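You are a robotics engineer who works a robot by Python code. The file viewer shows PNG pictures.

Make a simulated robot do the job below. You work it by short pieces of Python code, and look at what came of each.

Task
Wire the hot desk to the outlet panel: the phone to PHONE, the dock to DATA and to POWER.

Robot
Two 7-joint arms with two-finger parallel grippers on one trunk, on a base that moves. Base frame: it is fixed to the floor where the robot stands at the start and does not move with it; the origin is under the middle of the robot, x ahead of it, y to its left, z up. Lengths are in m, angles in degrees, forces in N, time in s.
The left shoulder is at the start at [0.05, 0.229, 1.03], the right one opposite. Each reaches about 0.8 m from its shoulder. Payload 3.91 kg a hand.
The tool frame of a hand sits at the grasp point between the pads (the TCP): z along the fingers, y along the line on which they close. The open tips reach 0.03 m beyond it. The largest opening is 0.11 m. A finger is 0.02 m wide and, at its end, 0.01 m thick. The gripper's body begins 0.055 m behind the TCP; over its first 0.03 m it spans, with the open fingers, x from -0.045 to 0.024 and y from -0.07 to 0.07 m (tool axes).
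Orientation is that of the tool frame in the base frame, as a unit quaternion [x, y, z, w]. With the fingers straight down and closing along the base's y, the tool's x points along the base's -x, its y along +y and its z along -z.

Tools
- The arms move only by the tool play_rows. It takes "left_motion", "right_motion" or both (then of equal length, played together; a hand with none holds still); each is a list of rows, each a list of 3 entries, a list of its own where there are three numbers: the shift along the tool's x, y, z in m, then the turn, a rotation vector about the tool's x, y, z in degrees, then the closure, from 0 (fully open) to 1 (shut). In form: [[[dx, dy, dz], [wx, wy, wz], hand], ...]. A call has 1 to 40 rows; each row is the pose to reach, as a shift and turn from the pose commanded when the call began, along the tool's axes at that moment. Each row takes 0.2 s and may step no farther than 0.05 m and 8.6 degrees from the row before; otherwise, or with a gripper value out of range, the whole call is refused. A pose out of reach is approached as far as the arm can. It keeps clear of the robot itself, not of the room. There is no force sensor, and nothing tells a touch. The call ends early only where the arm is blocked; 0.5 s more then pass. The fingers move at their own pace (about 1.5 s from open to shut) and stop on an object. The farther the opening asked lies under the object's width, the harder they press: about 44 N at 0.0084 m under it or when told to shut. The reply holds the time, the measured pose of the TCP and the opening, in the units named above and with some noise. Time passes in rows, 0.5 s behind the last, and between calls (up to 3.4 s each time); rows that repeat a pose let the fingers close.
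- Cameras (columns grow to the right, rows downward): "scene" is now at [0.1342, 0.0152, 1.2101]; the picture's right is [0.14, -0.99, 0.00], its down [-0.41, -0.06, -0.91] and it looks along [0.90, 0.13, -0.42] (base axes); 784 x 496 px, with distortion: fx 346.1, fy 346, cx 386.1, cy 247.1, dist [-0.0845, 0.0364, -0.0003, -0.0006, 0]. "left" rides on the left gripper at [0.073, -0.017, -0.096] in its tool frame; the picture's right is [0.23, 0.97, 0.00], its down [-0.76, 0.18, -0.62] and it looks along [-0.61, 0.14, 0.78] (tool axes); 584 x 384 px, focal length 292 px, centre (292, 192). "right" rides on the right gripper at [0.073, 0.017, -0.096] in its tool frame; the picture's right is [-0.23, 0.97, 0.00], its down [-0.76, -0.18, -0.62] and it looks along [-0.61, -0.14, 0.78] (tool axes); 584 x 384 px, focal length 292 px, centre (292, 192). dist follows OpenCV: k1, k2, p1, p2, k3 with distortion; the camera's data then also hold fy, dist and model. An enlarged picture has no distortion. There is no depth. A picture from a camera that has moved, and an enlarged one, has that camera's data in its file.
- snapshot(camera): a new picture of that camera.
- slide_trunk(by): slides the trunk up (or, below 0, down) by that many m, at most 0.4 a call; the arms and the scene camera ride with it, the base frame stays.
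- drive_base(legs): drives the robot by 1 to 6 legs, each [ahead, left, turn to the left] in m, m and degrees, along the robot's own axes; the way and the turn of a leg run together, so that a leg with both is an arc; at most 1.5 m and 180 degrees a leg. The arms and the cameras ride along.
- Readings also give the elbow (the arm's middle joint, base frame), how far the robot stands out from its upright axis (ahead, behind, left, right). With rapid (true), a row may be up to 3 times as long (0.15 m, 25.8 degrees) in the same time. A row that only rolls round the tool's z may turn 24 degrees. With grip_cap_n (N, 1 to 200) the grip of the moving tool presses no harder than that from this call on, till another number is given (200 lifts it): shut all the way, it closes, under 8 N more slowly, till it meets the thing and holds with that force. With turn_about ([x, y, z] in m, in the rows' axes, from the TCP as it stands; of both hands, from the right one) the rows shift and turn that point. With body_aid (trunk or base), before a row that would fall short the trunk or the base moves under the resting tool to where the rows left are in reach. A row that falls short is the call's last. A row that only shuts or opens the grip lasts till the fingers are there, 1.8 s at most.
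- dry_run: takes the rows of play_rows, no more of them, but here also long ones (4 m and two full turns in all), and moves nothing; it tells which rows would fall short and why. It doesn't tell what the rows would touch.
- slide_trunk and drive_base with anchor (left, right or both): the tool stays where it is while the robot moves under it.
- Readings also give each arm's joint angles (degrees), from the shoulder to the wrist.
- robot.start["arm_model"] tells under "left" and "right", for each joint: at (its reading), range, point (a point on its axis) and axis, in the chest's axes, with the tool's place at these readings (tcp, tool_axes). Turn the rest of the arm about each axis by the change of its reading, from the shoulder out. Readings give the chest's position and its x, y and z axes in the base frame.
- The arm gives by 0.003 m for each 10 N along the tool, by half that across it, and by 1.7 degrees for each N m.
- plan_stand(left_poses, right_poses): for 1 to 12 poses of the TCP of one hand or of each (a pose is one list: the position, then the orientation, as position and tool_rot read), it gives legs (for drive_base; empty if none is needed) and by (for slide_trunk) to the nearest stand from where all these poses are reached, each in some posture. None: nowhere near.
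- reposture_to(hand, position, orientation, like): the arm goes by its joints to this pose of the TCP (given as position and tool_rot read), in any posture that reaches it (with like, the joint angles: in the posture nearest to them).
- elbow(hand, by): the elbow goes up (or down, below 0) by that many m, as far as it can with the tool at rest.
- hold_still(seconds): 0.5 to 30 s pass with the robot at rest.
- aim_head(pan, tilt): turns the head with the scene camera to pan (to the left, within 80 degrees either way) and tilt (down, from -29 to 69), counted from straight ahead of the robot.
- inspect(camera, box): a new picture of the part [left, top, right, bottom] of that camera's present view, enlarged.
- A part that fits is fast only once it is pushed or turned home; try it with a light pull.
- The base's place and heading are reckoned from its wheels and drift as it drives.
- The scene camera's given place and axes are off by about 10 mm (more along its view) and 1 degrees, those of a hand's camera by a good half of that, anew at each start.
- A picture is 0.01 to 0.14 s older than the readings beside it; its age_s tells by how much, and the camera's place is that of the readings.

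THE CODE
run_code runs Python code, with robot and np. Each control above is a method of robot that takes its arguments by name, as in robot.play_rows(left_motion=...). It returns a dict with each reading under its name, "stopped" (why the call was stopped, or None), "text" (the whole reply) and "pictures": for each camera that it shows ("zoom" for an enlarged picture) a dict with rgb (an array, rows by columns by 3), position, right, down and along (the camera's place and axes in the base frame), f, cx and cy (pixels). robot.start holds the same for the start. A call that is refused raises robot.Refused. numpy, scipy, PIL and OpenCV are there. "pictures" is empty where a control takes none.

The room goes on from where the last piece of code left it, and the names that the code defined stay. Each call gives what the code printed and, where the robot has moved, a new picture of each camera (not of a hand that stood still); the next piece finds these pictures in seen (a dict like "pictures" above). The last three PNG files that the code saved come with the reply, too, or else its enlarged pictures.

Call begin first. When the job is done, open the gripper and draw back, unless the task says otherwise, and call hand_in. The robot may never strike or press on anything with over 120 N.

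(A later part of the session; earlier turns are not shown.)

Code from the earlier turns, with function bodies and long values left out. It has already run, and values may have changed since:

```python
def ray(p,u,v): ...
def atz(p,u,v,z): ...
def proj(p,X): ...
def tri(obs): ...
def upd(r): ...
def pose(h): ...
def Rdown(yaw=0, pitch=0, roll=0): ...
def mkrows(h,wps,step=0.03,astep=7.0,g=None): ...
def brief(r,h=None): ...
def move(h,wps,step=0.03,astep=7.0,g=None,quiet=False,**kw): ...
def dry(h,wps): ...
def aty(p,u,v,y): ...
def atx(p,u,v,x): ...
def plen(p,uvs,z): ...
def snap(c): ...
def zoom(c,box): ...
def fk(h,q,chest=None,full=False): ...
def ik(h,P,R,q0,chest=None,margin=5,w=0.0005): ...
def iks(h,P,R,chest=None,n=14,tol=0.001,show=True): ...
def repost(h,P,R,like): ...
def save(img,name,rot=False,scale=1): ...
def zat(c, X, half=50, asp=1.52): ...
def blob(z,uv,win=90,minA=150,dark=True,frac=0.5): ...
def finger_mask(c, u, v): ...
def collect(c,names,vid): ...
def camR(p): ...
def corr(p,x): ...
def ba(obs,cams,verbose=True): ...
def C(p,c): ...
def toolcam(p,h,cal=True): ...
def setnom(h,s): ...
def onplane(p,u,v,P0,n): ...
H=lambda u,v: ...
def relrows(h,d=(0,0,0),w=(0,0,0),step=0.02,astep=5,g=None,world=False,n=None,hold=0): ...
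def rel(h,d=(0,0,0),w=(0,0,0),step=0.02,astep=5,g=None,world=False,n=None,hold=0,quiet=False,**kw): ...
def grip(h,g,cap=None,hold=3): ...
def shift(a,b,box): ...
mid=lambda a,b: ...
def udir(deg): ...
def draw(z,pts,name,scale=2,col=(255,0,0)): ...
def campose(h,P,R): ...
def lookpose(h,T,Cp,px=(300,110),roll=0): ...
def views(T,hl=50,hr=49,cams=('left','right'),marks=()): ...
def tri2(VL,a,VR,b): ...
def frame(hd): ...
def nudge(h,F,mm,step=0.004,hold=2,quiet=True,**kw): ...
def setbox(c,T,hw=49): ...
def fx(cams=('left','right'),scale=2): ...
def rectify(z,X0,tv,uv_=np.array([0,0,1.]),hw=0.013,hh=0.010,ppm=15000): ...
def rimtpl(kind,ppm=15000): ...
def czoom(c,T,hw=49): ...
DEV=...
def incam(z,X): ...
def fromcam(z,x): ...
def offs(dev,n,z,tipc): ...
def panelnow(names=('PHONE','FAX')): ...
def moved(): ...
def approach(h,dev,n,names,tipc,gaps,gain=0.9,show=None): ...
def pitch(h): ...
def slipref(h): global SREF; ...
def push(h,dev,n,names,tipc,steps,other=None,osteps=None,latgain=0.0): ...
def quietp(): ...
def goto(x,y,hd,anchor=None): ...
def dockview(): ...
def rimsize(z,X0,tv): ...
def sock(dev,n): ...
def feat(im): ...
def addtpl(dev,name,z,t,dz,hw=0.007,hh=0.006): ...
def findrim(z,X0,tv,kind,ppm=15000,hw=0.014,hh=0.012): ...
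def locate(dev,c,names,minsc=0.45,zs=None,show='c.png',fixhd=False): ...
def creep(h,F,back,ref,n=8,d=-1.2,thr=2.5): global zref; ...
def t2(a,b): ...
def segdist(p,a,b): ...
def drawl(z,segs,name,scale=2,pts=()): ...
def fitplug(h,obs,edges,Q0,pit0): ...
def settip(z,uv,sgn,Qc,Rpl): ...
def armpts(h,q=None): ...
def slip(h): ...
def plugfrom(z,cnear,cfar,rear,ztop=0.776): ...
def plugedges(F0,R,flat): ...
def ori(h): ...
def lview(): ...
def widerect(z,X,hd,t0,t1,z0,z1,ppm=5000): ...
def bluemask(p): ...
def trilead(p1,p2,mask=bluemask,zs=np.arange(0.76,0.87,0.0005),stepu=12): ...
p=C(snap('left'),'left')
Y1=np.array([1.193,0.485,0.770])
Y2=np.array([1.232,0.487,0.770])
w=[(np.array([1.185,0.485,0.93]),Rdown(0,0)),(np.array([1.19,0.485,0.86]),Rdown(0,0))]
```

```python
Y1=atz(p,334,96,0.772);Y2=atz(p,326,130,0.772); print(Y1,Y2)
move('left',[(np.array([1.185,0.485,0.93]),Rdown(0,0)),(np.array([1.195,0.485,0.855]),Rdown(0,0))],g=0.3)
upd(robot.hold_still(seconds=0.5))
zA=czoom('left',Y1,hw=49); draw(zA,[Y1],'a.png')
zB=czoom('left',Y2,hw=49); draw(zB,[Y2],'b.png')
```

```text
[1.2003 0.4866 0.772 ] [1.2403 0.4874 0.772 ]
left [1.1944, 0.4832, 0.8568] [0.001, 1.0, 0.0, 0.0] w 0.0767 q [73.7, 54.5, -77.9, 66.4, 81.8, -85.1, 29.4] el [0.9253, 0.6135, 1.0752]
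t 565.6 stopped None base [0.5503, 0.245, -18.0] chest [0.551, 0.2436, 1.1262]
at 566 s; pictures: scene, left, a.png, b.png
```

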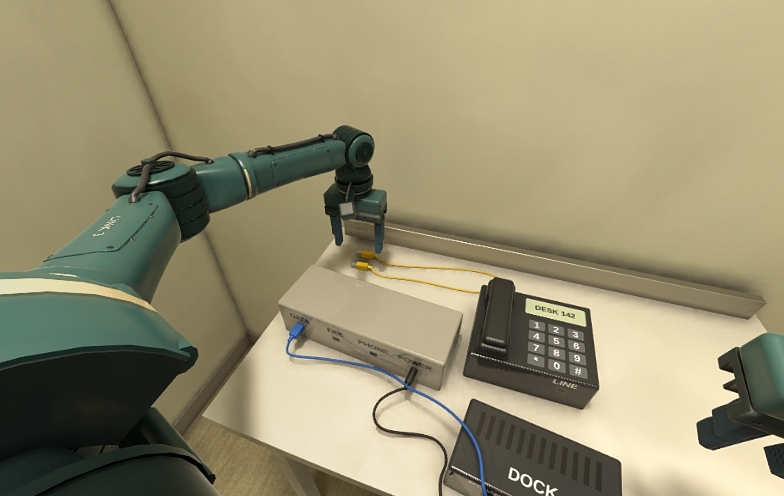

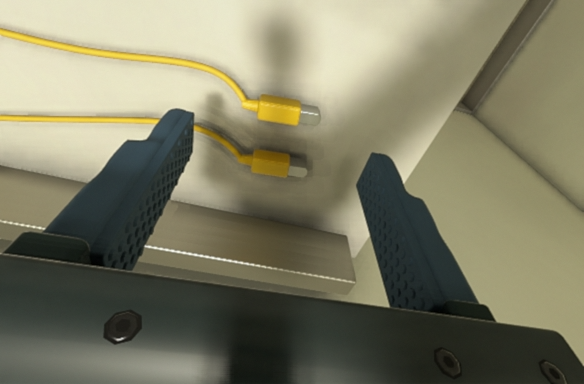

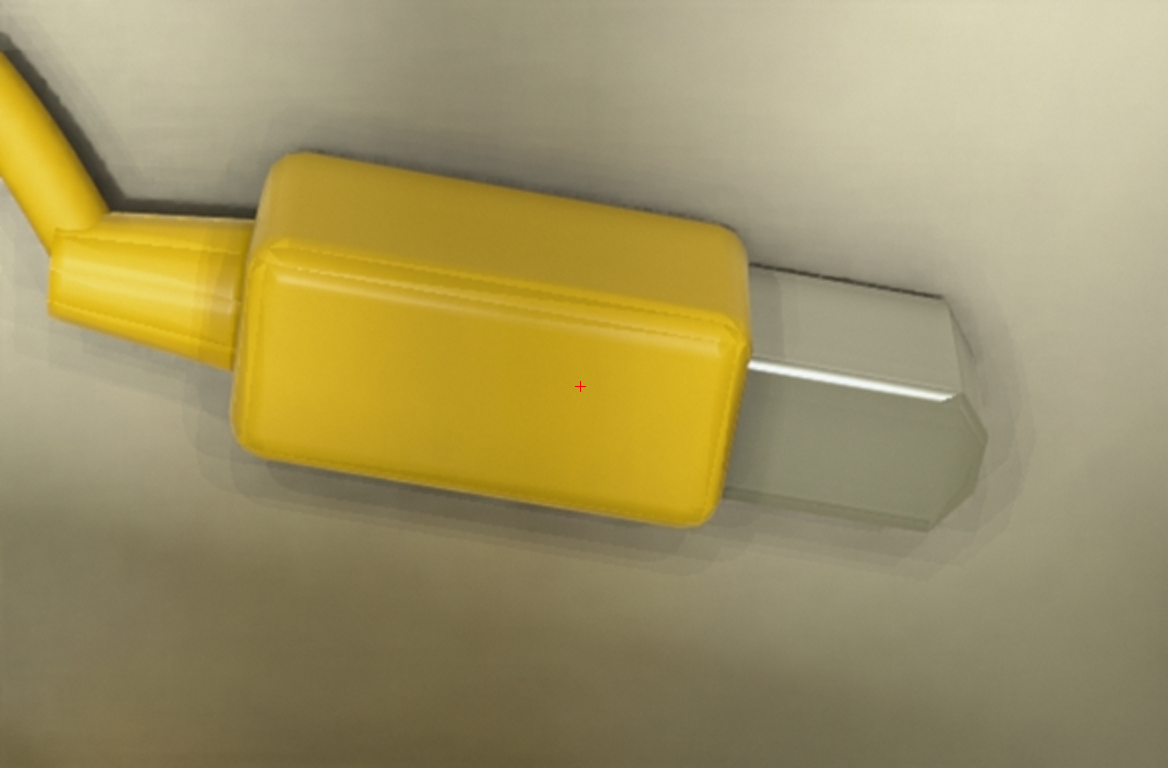

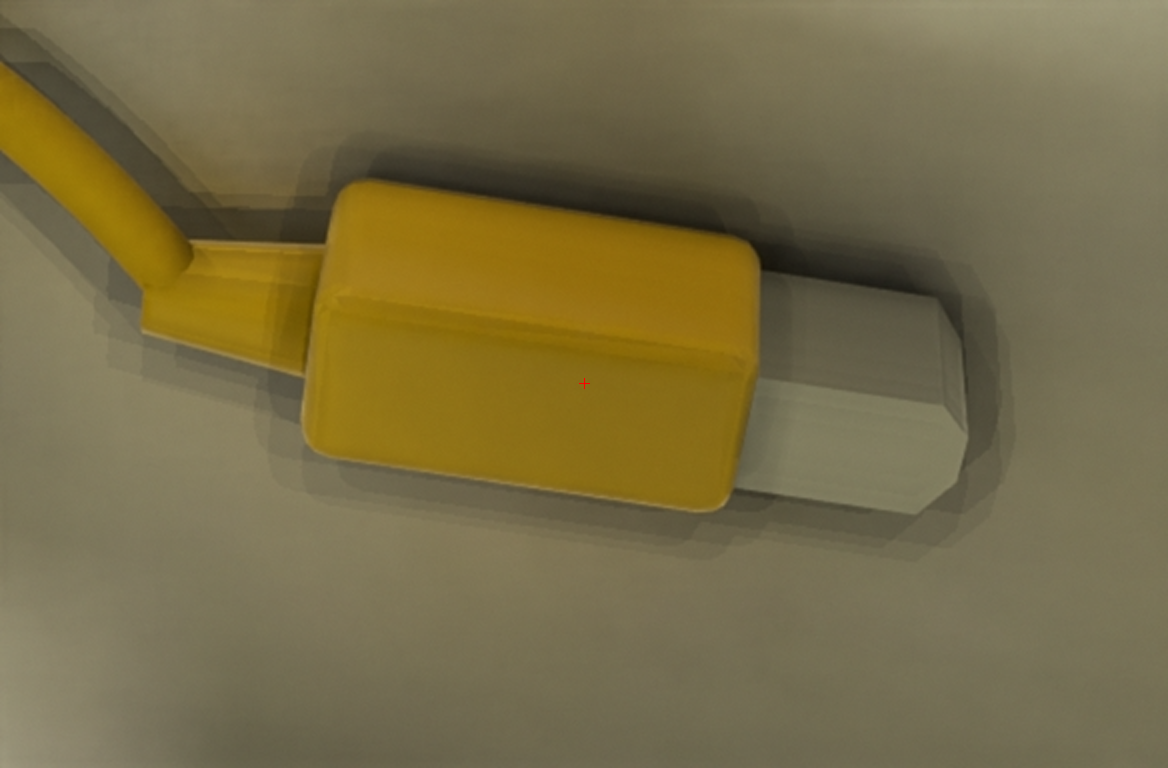

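```python
FA,yA=plugfrom(zA,(955,397),(932,528),(52,275))
FB,yB=plugfrom(zB,(942,403),(917,513),(146,296))
drawl(zA,plugedges(FA,frame(yA).T,False),'b.png')
u=udir(yA); T=FA+0.0005*u
move('left',[(np.r_[T[:2],0.87],Rdown(yA/2,0)),(np.r_[T[:2],0.85],Rdown(yA,0))],g=0.77,astep=8)
upd(robot.hold_still(seconds=0.5))
z=czoom('left',FA-0.005*u); drawl(z,plugedges(FA,frame(yA).T,False),'a.png')
```

```text
F0 [1.199  0.4942 0.77  ] yaw 94.26895939292326 len 0.04671055942932431
F0 [1.2389 0.4966 0.77  ] yaw 94.48497853273894 len 0.04674083876919568
left [1.199, 0.4974, 0.8503] [0.736, -0.677, -0.003, 0.001] w 0.0252 q [72.3, 54.0, -76.2, 63.1, 81.2, -85.1, 121.2] el [0.9236, 0.6109, 1.071]
t 568.8 stopped None base [0.5503, 0.245, -18.0] chest [0.5514, 0.2431, 1.125]
at 569 s; pictures: scene, left, b.png, a.png
```

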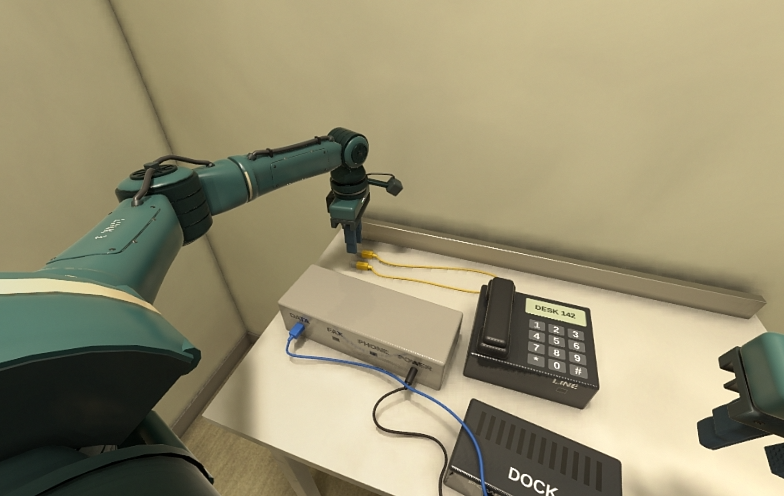

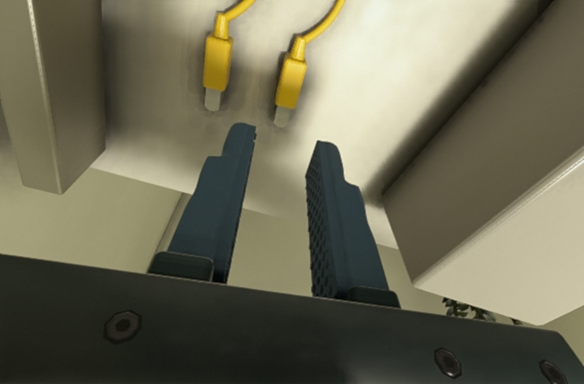

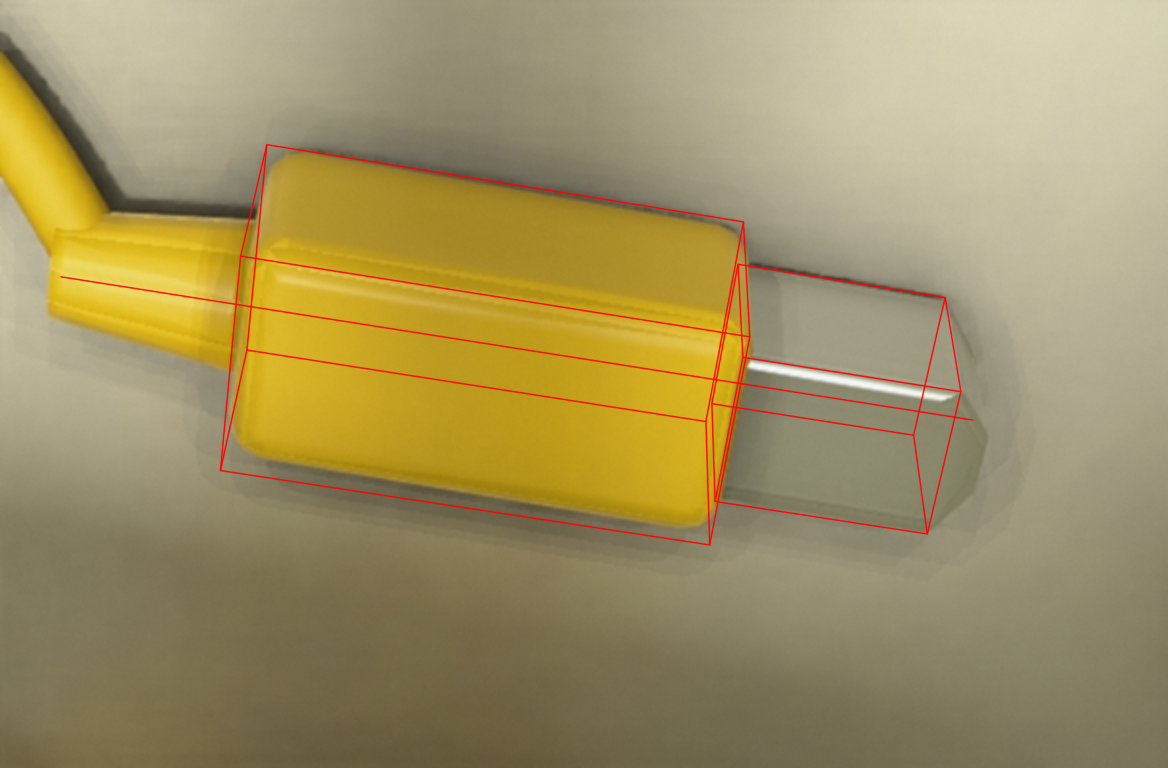

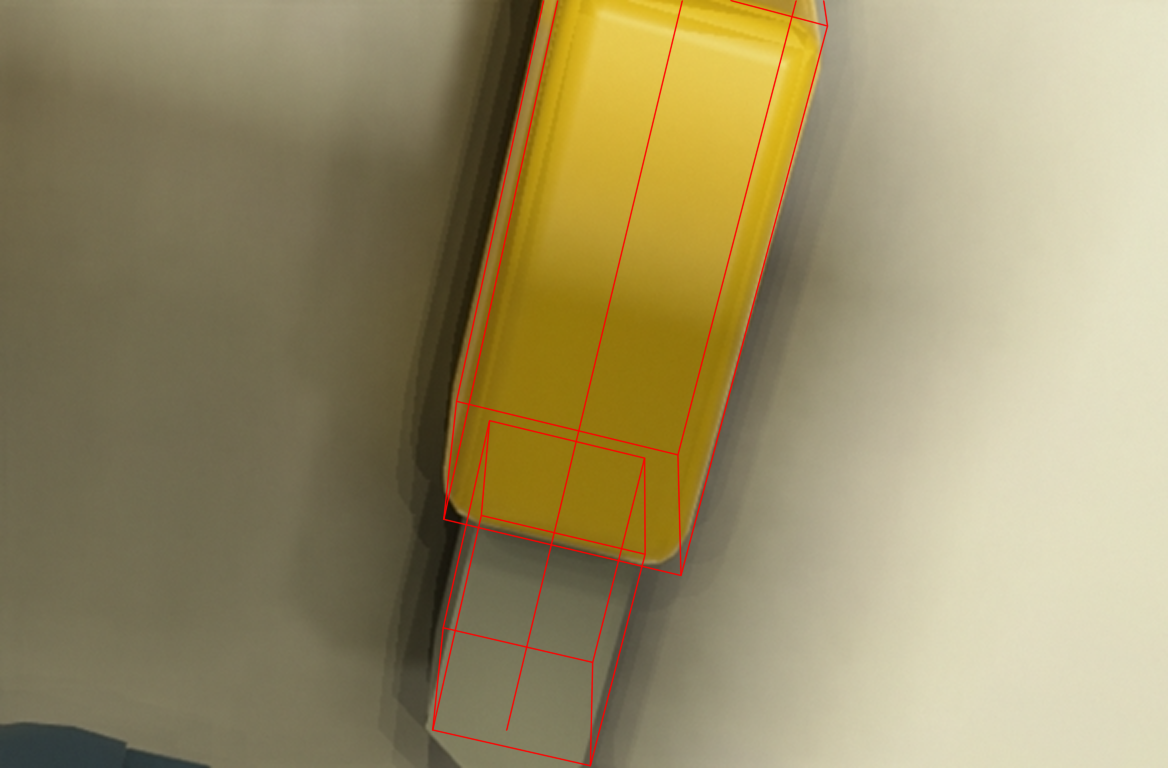

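```python
move('left',[(np.r_[T[:2],0.812],Rdown(yA,0))],step=0.012)
move('left',[(np.r_[T[:2],0.797],Rdown(yA,0))],step=0.006)
upd(robot.hold_still(seconds=0.5))
z=czoom('left',FA-0.005*u,hw=60); drawl(z,plugedges(FA,frame(yA).T,False),'a.png')
P,R=pose('left'); print(frame(yA)@(P-FA)*1000)
```

```text
left [1.2013, 0.4947, 0.8118] [0.732, -0.681, -0.001, -0.001] w 0.0252 q [70.1, 52.3, -79.1, 60.5, 81.8, -79.8, 120.2] el [0.9293, 0.6028, 1.0574]
t 570.9 stopped None base [0.5503, 0.245, -18.0] chest [0.5504, 0.2429, 1.1227]
left [1.1977, 0.4937, 0.7956] [0.732, -0.681, -0.001, -0.001] w 0.0252 q [68.4, 52.0, -79.1, 59.9, 81.6, -78.1, 120.0] el [0.9258, 0.6049, 1.0525]
t 571.8 stopped None base [0.5503, 0.245, -18.0] chest [0.5504, 0.2429, 1.1227]
[-0.5893  1.1722 25.9   ]
at 572 s; pictures: scene, left, a.png
```

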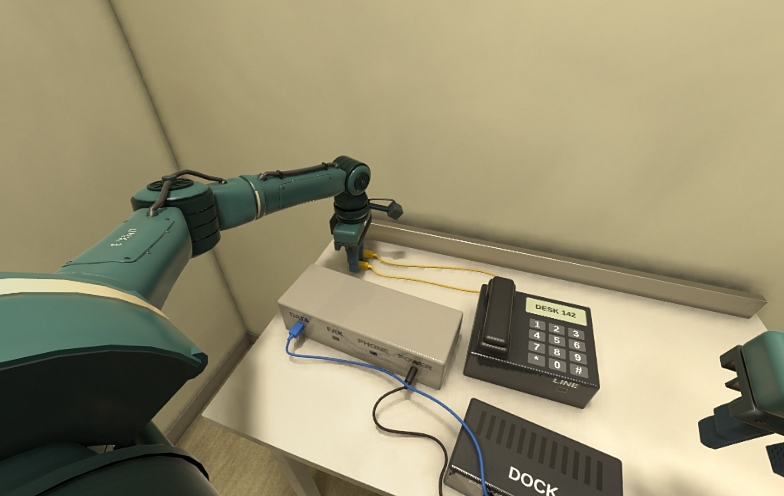

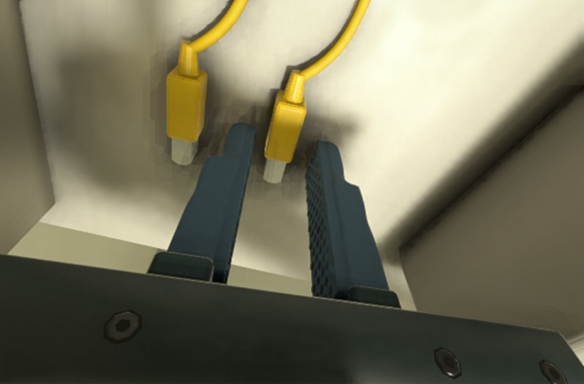

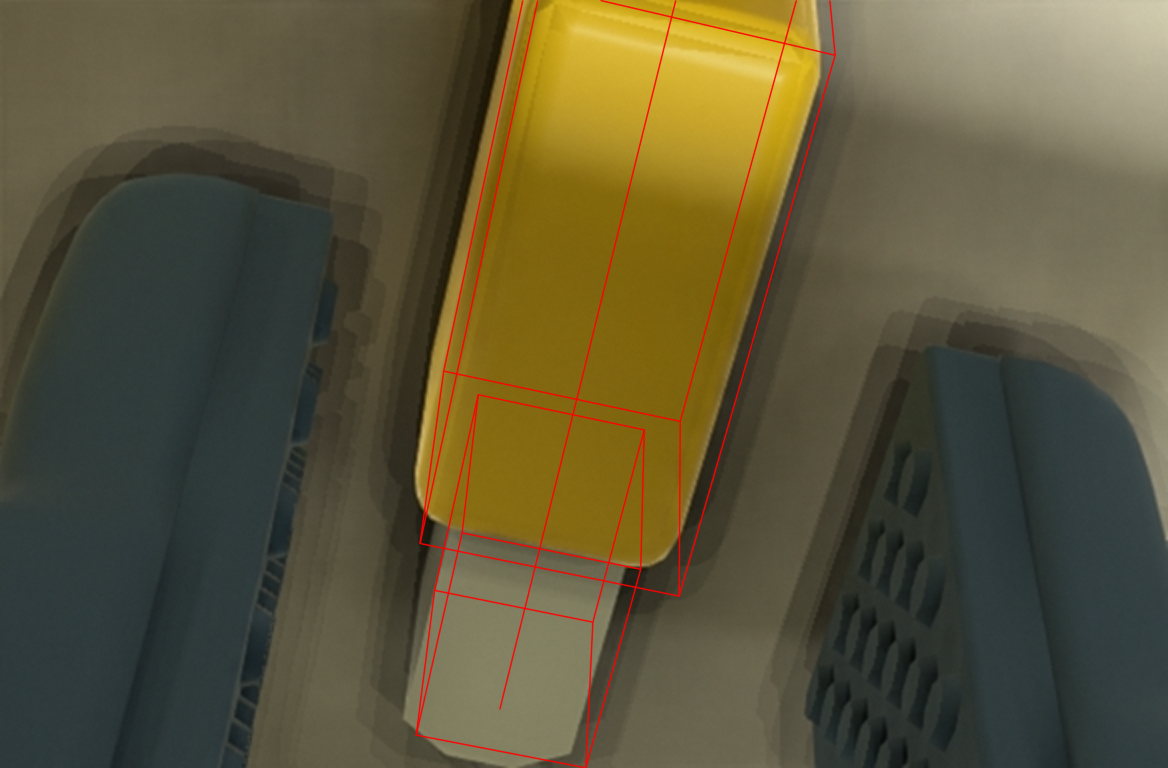

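```python
nudge('left',frame(yA),[0.3,-1.7,0.6])
grip('left',1.0,cap=200,hold=4)
rel('left',[0,0,0.03],world=True,step=0.01)
upd(robot.hold_still(seconds=0.5))
P,R=pose('left'); Fh=P+R.apply([0,0,0.027])
z=czoom('left',Fh-0.005*u,hw=60); drawl(z,plugedges(Fh,frame(yA).T,False),'a.png')
```

```text
left [1.1999, 0.4946, 0.7969] [0.732, -0.681, -0.001, -0.001] w 0.0106 q [68.6, 51.7, -79.0, 59.4, 81.6, -78.3, 119.7] el [0.9279, 0.5994, 1.0516]
t 574.6 stopped None base [0.5503, 0.245, -18.0] chest [0.5504, 0.2429, 1.1227]
left [1.1992, 0.494, 0.8261] [0.732, -0.681, -0.001, -0.001] w 0.0106 q [70.9, 53.2, -77.9, 62.2, 81.5, -81.8, 120.7] el [0.9272, 0.6098, 1.0606]
t 575.6 stopped None base [0.5503, 0.245, -18.0] chest [0.5504, 0.2429, 1.1227]
at 576 s; pictures: scene, left, a.png
```

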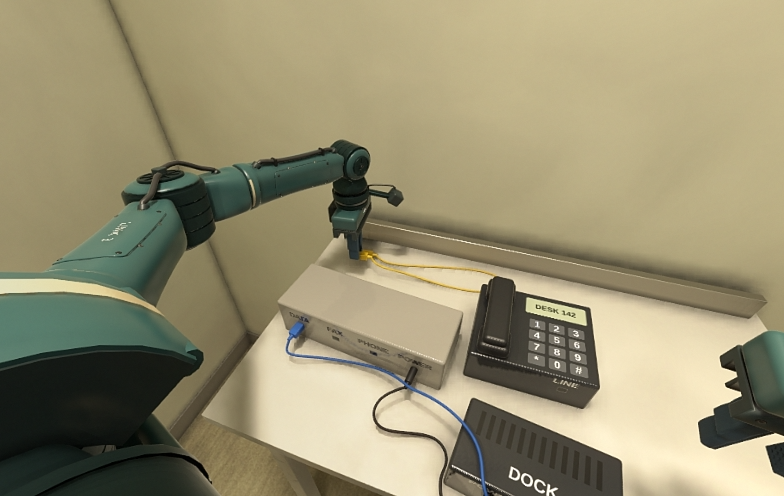

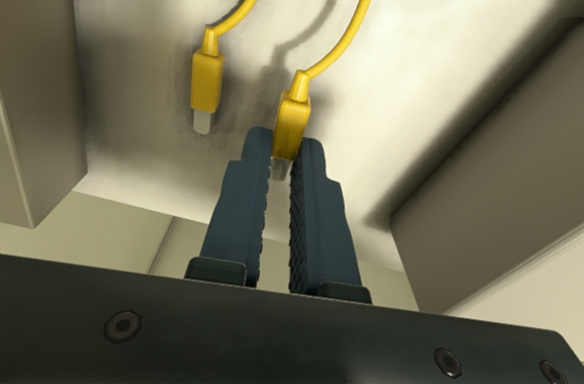

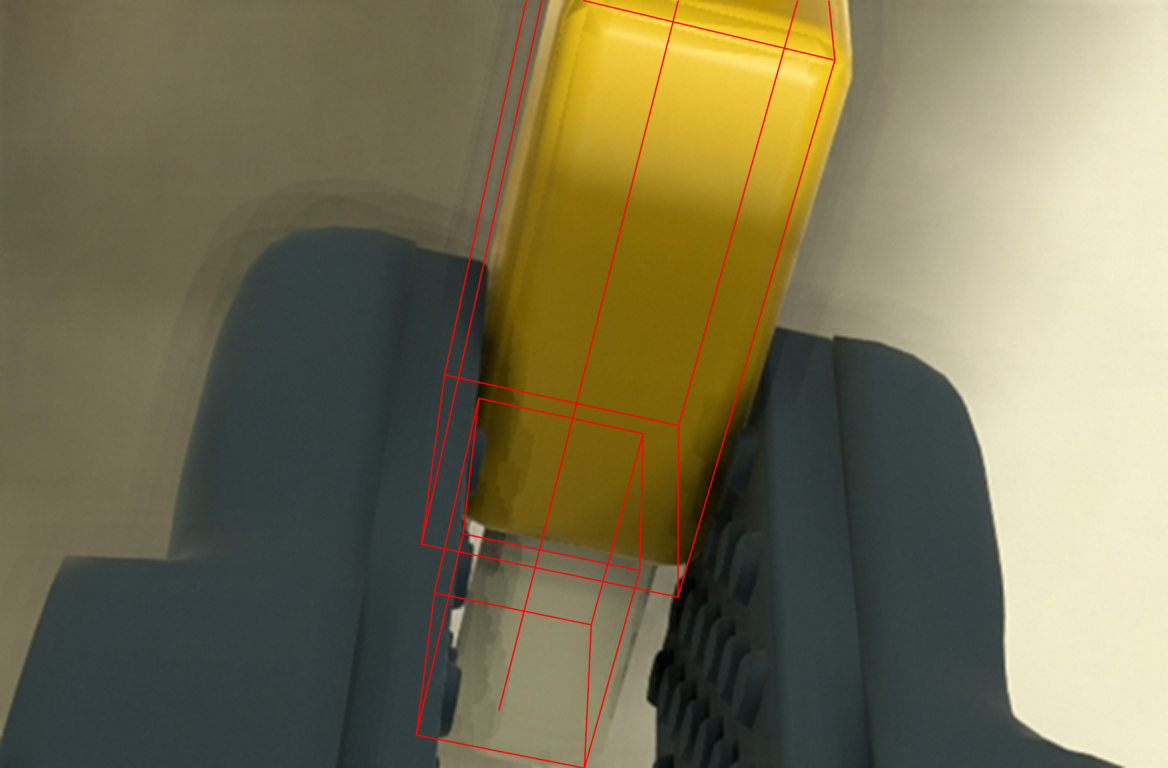

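```python
w=[(np.array([1.19,0.495,0.90]),Rdown(yA,0)),(np.array([1.15,0.51,0.98]),Rdown(75,0)),(np.array([1.09,0.55,1.04]),Rdown(45,0))]
dry('left',w); move('left',w,step=0.02)
```

```text
every row is in reach
left [1.0887, 0.5543, 1.0403] [-0.383, 0.924, -0.002, 0.002] w 0.0106 q [86.5, 77.1, -66.8, 94.0, 90.7, -109.4, 80.1] el [0.8468, 0.6994, 1.1259]
t 579.3 stopped None base [0.5503, 0.245, -18.0] chest [0.5493, 0.2423, 1.1255]
at 579 s; pictures: scene, left
```

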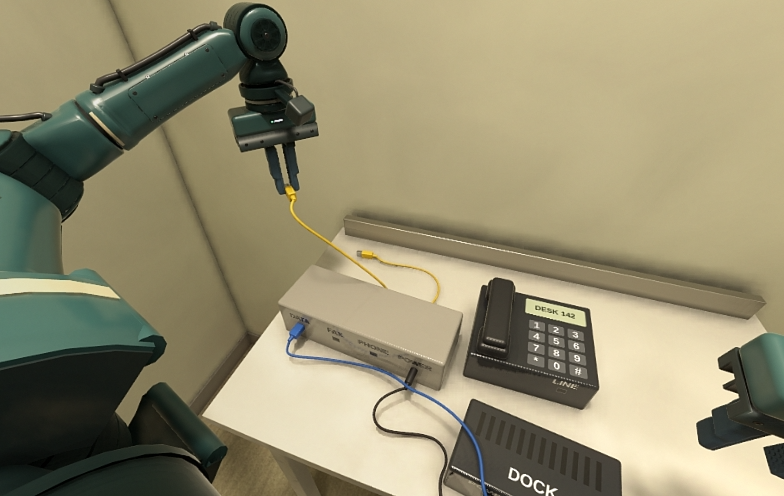

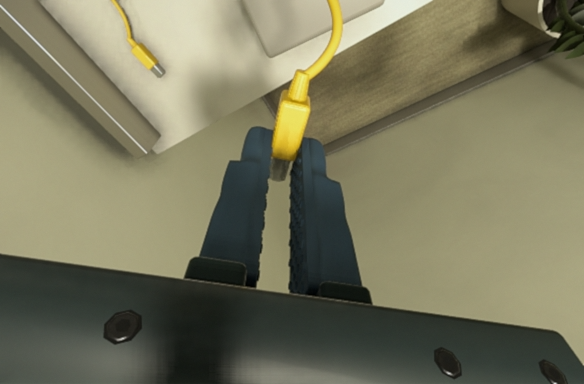

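```python
def apts(h,q,ch): 
    P,R,pts=fk(h,q,ch,True); return pts
def clear(ql,qr,ch):
    a=apts('left',ql,ch); b=apts('right',qr,ch)
    Pl=fk('left',ql,ch)[0]; Pr=fk('right',qr,ch)[0]
    A=[a[3]+(a[5]-a[3])*t for t in np.linspace(0,1,12)]; 
    d1=min(segdist(p,b[3],b[5]) for p in A); d2=min(segdist(p,b[5],Pr) for p in A)
    return round(d1,3),round(d2,3)
hd=DEV['panel']['hd']; n_=udir(hd); S=sock('panel','PHONE'); print(S,hd)
PRi=S-n_*0.04+[0,0,0.022]; RRi=Rdown(hd,10)
back=S+n_*0.11; PLi=np.r_[(back+n_*0.018)[:2],0.822]; RLi=Rdown(hd-180,4)
qr0=[93,-10,-100,60,84,-80,80]; ql0=[75,30,-85,70,80,-85,-125]
for st in [(0.547,0.334,2.5),(0.55,0.30,0),(0.55,0.30,8),(0.55,0.27,5),(0.53,0.30,5),(0.55,0.33,-5),(0.55,0.245,10)]:
    ch=[st[0],st[1],1.126,st[2]]
    qr,er=ik('right',PRi,RRi,qr0,ch); ql,el=ik('left',PLi,RLi,ql0,ch)
    print(st,qr.round(0),round(er,4),ql.round(0),round(el,4),clear(ql,qr,ch),apts('left',ql,ch)[3].round(2))
```

```text
[0.9743 0.3802 0.8014] -7.2421356019401815
(0.547, 0.334, 2.5) [  80.    8. -101.  100.   68.  -82.  105.] 0.0 [  78.   -0.  -91.   46.   85.  -84. -143.] 0.0 (np.float64(0.124), np.float64(0.124)) [0.89 0.56 1.06]
(0.55, 0.3, 0) [  79.   -0. -100.   92.   68.  -83.  103.] 0.0 [  79.   11.  -93.   58.   86.  -83. -140.] 0.0 (np.float64(0.133), np.float64(0.133)) [0.9  0.57 1.07]
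(0.55, 0.3, 8) [  80.    8. -101.   99.   69.  -83.  109.] 0.0 [  78.   -4.  -91.   42.   84.  -84. -149.] 0.0 (np.float64(0.105), np.float64(0.105)) [0.87 0.53 1.06]
(0.55, 0.27, 5) [  79.   -0. -100.   90.   69.  -83.  106.] 0.0 [  79.    7.  -93.   53.   86.  -84. -146.] 0.0 (np.float64(0.115), np.float64(0.115)) [0.88 0.54 1.06]
(0.53, 0.3, 5) [  80.    5. -100.   93.   69.  -82.  103.] 0.0 [  78.   -3.  -89.   37.   83.  -85. -152.] 0.0 (np.float64(0.096), np.float64(0.096)) [0.86 0.52 1.06]
(0.55, 0.33, -5) [  78.   -1. -100.   93.   68.  -83.   99.] 0.0 [  79.   15.  -93.   62.   86.  -83. -134.] 0.0 (np.float64(0.148), np.float64(0.148)) [0.92 0.59 1.07]
(0.55, 0.245, 10) [  79.    1. -100.   89.   70.  -84.  109.] 0.0 [  78.    1.  -92.   45.   85.  -84. -152.] 0.0 (np.float64(0.094), np.float64(0.094)) [0.86 0.52 1.06]
at 579 s; pictures: none, as the robot has not moved
```

```python
move('left',[(np.array([1.04,0.46,1.04]),Rdown(10,0)),(np.array([1.03,0.38,1.02]),Rdown(-17,0))],step=0.02)
goto(0.55,0.315,-8)
upd(robot.aim_head(pan=15,tilt=40))
hh=-8; uh=udir(hh); Hp=np.array([1.0,0.36,1.01])
RL=Rdown(hh,0,-90); PL=Hp+uh*0.001-RL.apply([0,0,0.028])
w=[(PL+[0,0,-0.005],Rdown(hh,0,-70)),(PL,RL)]
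dry('left',w)
RR=Rdown(hh,10); PR=Hp-uh*0.0225-RR.apply([0,0,0.022]); dry('right',[(PR+[-0.006,0,0.025],RR)])
```

```text
left [1.0325, 0.377, 1.0221] [0.149, 0.989, 0.0, -0.002] w 0.0106 q [83.6, 60.0, -67.3, 111.1, 93.5, -107.3, 52.2] el [0.9128, 0.6379, 1.1232]
t 581.9 stopped None base [0.5503, 0.245, -18.0] chest [0.5508, 0.2425, 1.1335]
left [1.0013, 0.5303, 1.0219] [0.059, 0.998, -0.001, -0.003] w 0.0106 q [83.6, 60.1, -67.3, 111.1, 93.5, -107.2, 52.3] el [0.8355, 0.7691, 1.1249]
right [0.8954, 0.1429, 1.0015] [-0.016, 0.996, -0.001, 0.088] w 0.0332 q [95.3, 42.1, -83.9, 127.4, 89.1, -92.9, 75.3] el [0.7806, -0.1429, 1.1577]
t 583.5 stopped None base [0.5502, 0.3134, -8.2] chest [0.5493, 0.3134, 1.1344]
every row is in reach
every row is in reach
at 585 s; pictures: scene, right, left
```

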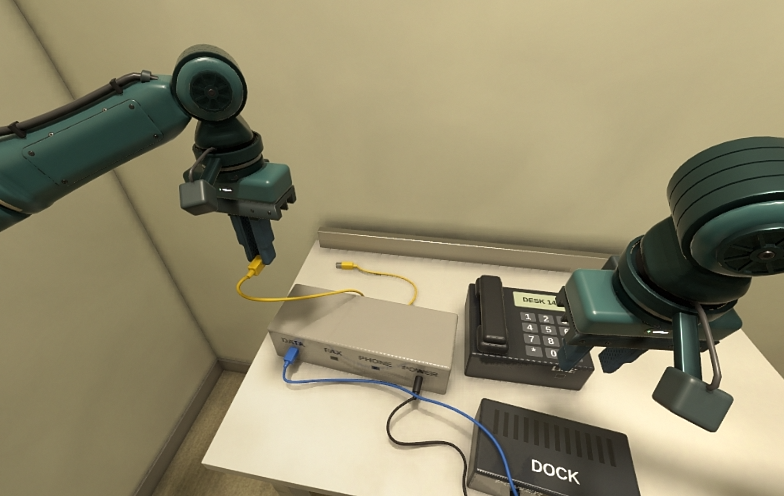

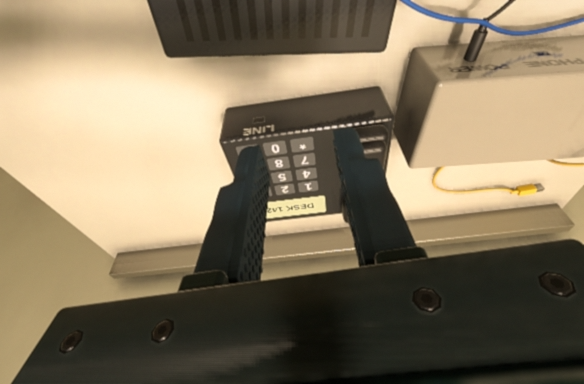

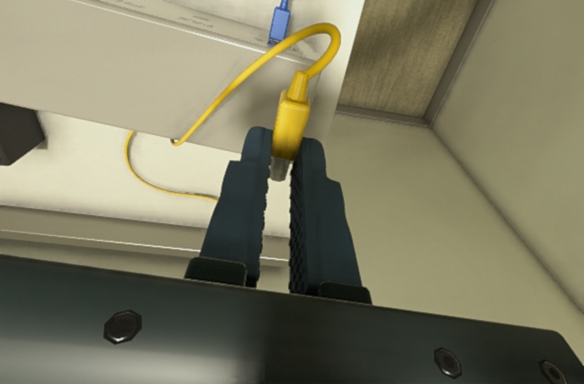

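```python
move('left',[(PL+[0,0,-0.005],Rdown(hh,0,-70)),(PL,RL)],step=0.02,astep=6)
move('right',[(PR+[-0.02,-0.06,0.03],RR),(PR+[-0.006,0,0.025],RR)],g=0.7,step=0.02)
upd(robot.hold_still(seconds=0.5))
Pl,Rl=pose('left'); Fh=Pl+Rl.apply([0,0,0.027]); print(Fh,ori('left'))
VL,VR=views(Fh-uh*0.022,hl=60,hr=60,marks=[Fh-uh*0.035])
```

```text
left [1.0041, 0.3879, 1.0105] [0.047, 0.706, -0.705, -0.048] w 0.0106 q [35.7, 53.9, -40.2, 100.8, 147.9, -57.9, 7.6] el [0.7904, 0.7572, 0.9856]
t 588.5 stopped None base [0.5502, 0.3137, -8.2] chest [0.5494, 0.3135, 1.1349]
right [0.968, 0.3621, 1.0584] [0.071, 0.994, -0.007, 0.086] w 0.0332 q [102.1, -3.7, -82.7, 84.0, 91.5, -97.4, 87.9] el [0.8695, 0.0773, 1.2041]
t 591.7 stopped None base [0.5502, 0.3137, -8.2] chest [0.5496, 0.3139, 1.1349]
[1.0005 0.361  1.0104] yaw -7.70 roll -89.82 pitch -0.09
at 592 s; pictures: scene, right, left, a.png, b.png
```

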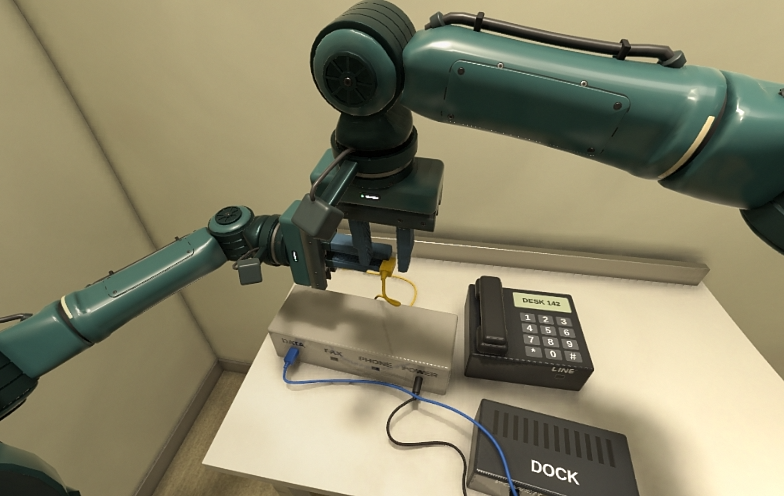

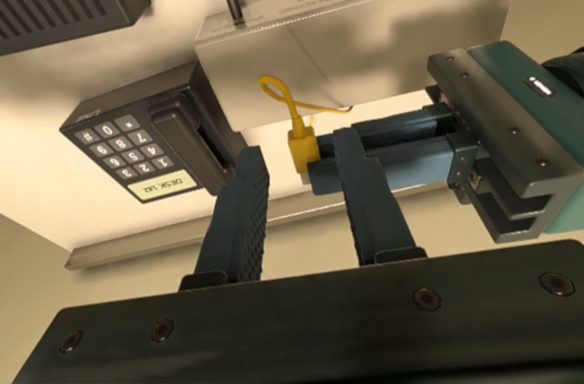

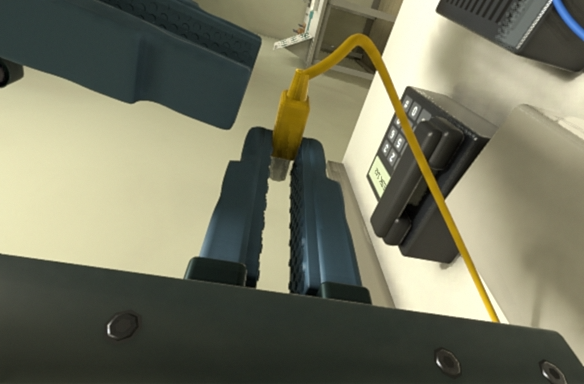

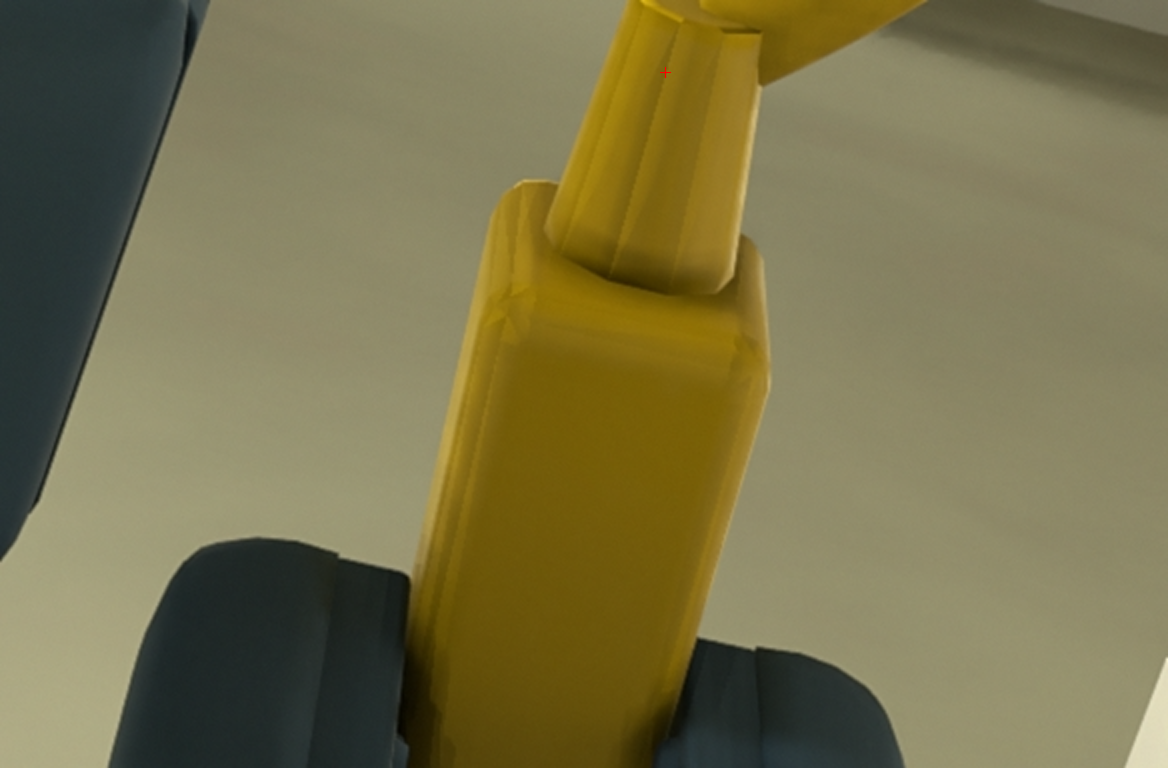

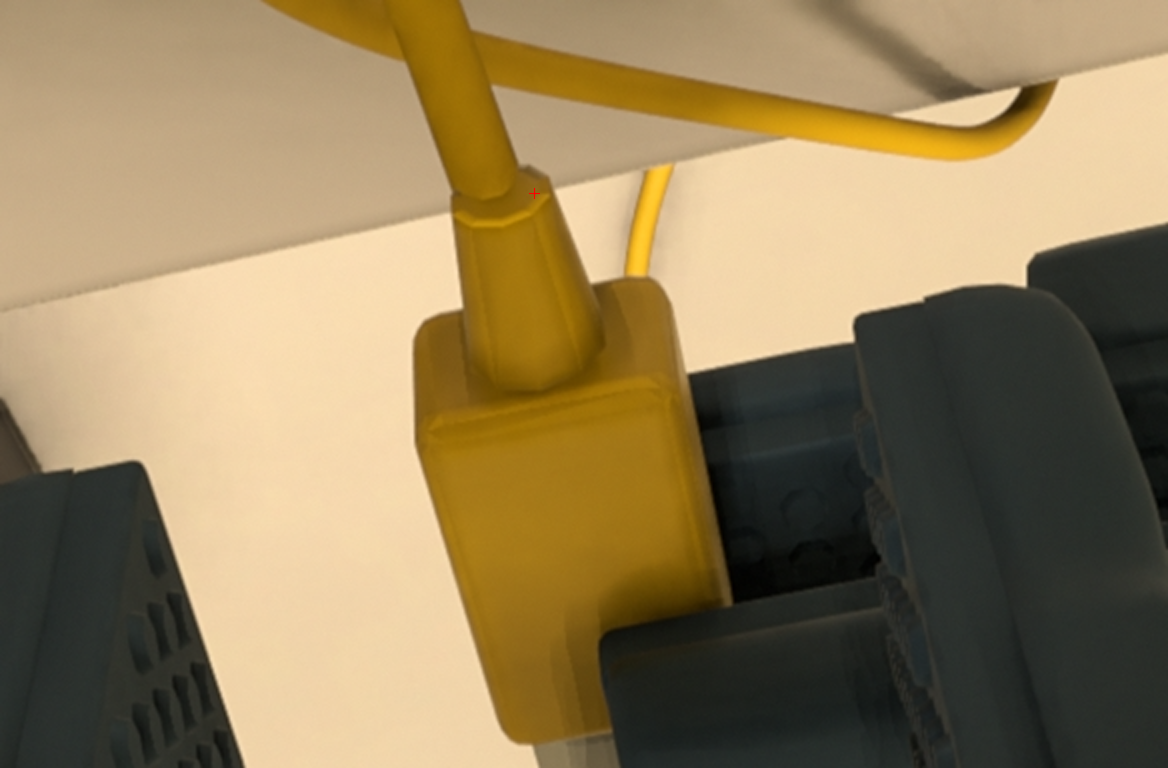

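```python
E,res=tri2(VL,(700,-6),VR,(502,190)); print(E,res, frame(hh)@(E-Fh)*1000)
Fh_=frame(hh)
Tq=E+uh*0.008+[0,0,0.0235]
print('target',Tq,'front corner vs left rear edge', (Tq+uh*0.015-(Pl-uh*0.010))@uh*1000, 'now',Fh_@(pose('right')[0]-Tq)*1000)
move('right',[(Tq+[0,0,0.012]-uh*0.002,RR)],step=0.006)
upd(robot.hold_still(seconds=0.5))
VL,VR=views(Fh-uh*0.022,hl=75,hr=60,marks=[E])
print(Fh_@(pose('right')[0]-Tq)*1000)
```

```text
[0.9639 0.3644 1.0102] [0.0010676324728496494, 0.0010676324728495453] [-36.7197  -1.783   -0.1848]
target [0.9718 0.3633 1.0337] front corner vs left rear edge -3.5775505623433492 now [-3.5232 -1.4796 24.6584]
right [0.9711, 0.3646, 1.045] [0.071, 0.994, -0.006, 0.086] w 0.0332 q [100.8, -4.0, -83.8, 83.8, 90.2, -96.2, 87.9] el [0.8741, 0.0794, 1.1939]
t 593.1 stopped None base [0.5502, 0.3137, -8.2] chest [0.5496, 0.314, 1.1349]
[-1.0845  1.2867 11.4584]
at 594 s; pictures: scene, right, a.png, b.png
```

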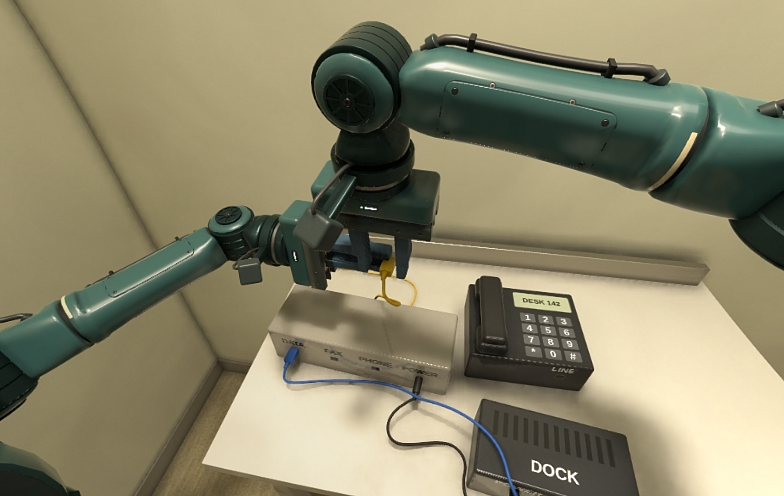

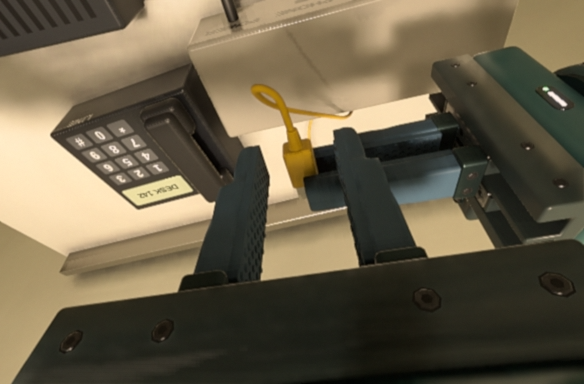

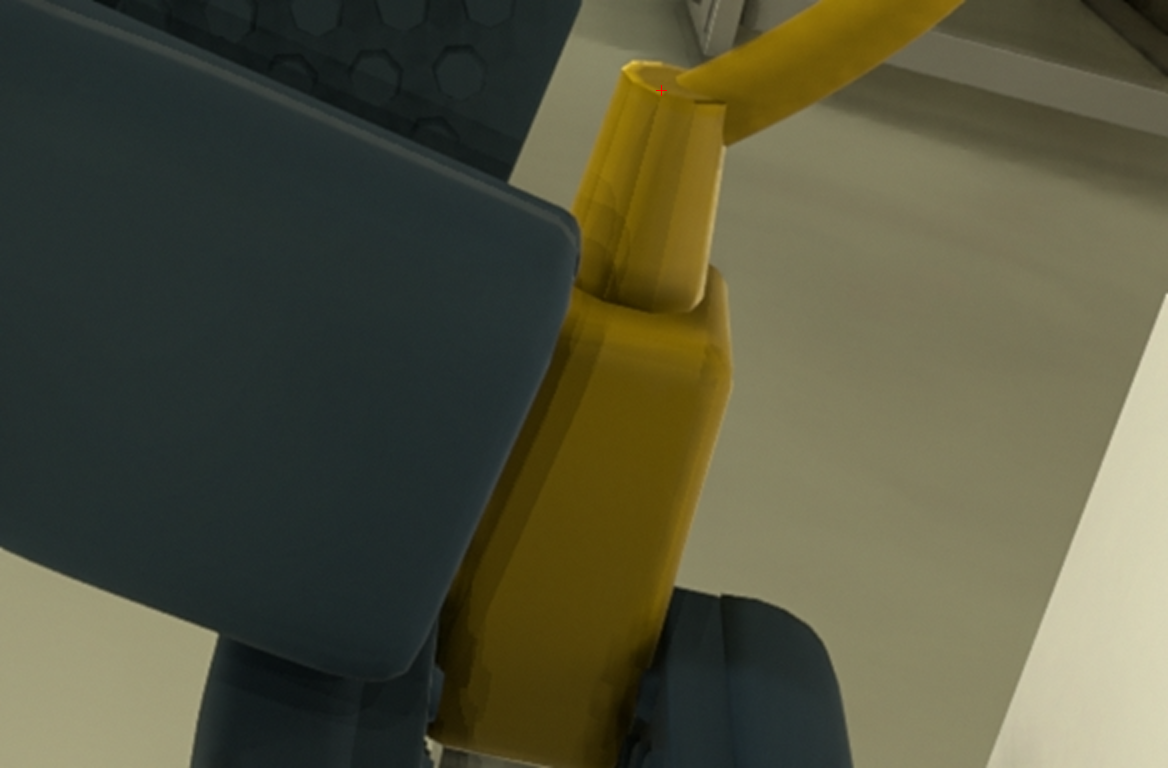

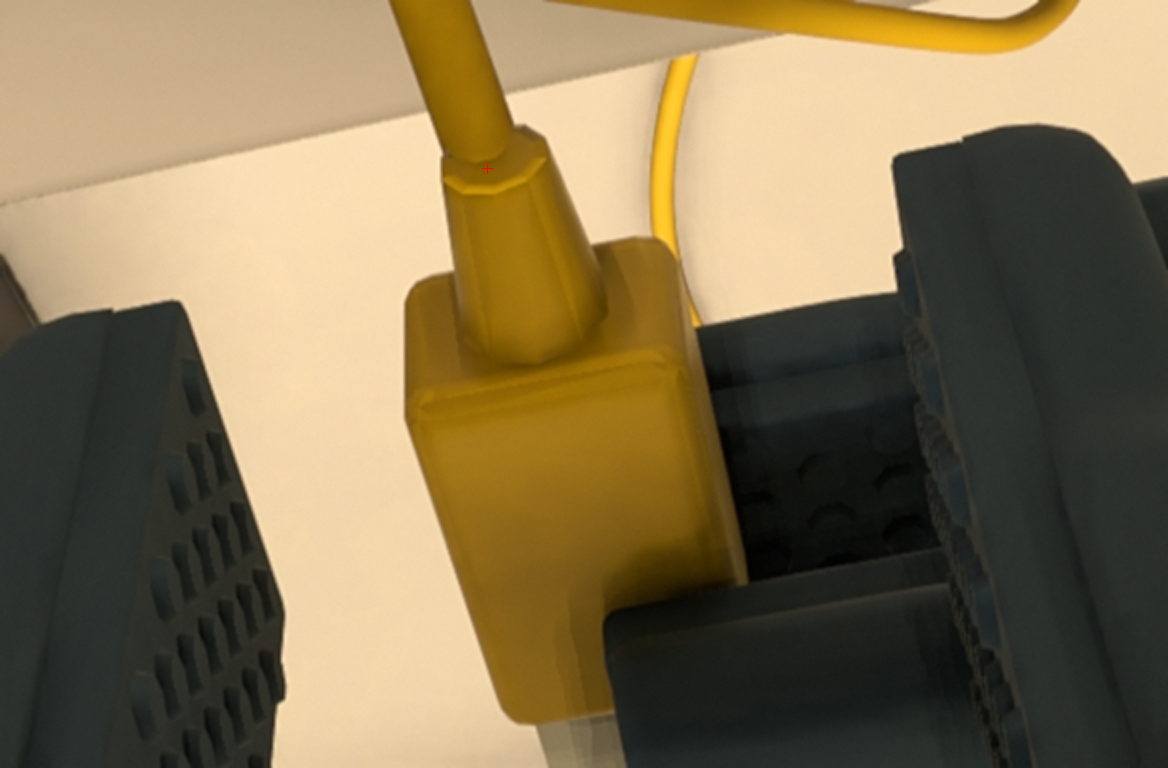

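```python
nudge('right',Fh_,[0.6,-1.0,-11.5],step=0.003)
VL,VR=views(Fh-uh*0.022,hl=75,hr=60,marks=[E])
print(Fh_@(pose('right')[0]-Tq)*1000, Fh_@(pose('left')[0]-Pl)*1000, ori('left'),ori('right'))
```

```text
[-0.8741  0.5085  0.4584] [-0.0139  0.099   0.2   ] yaw -7.62 roll -89.92 pitch -0.01 yaw -8.17 roll 0.02 pitch 9.89
at 595 s; pictures: scene, right, a.png, b.png
```

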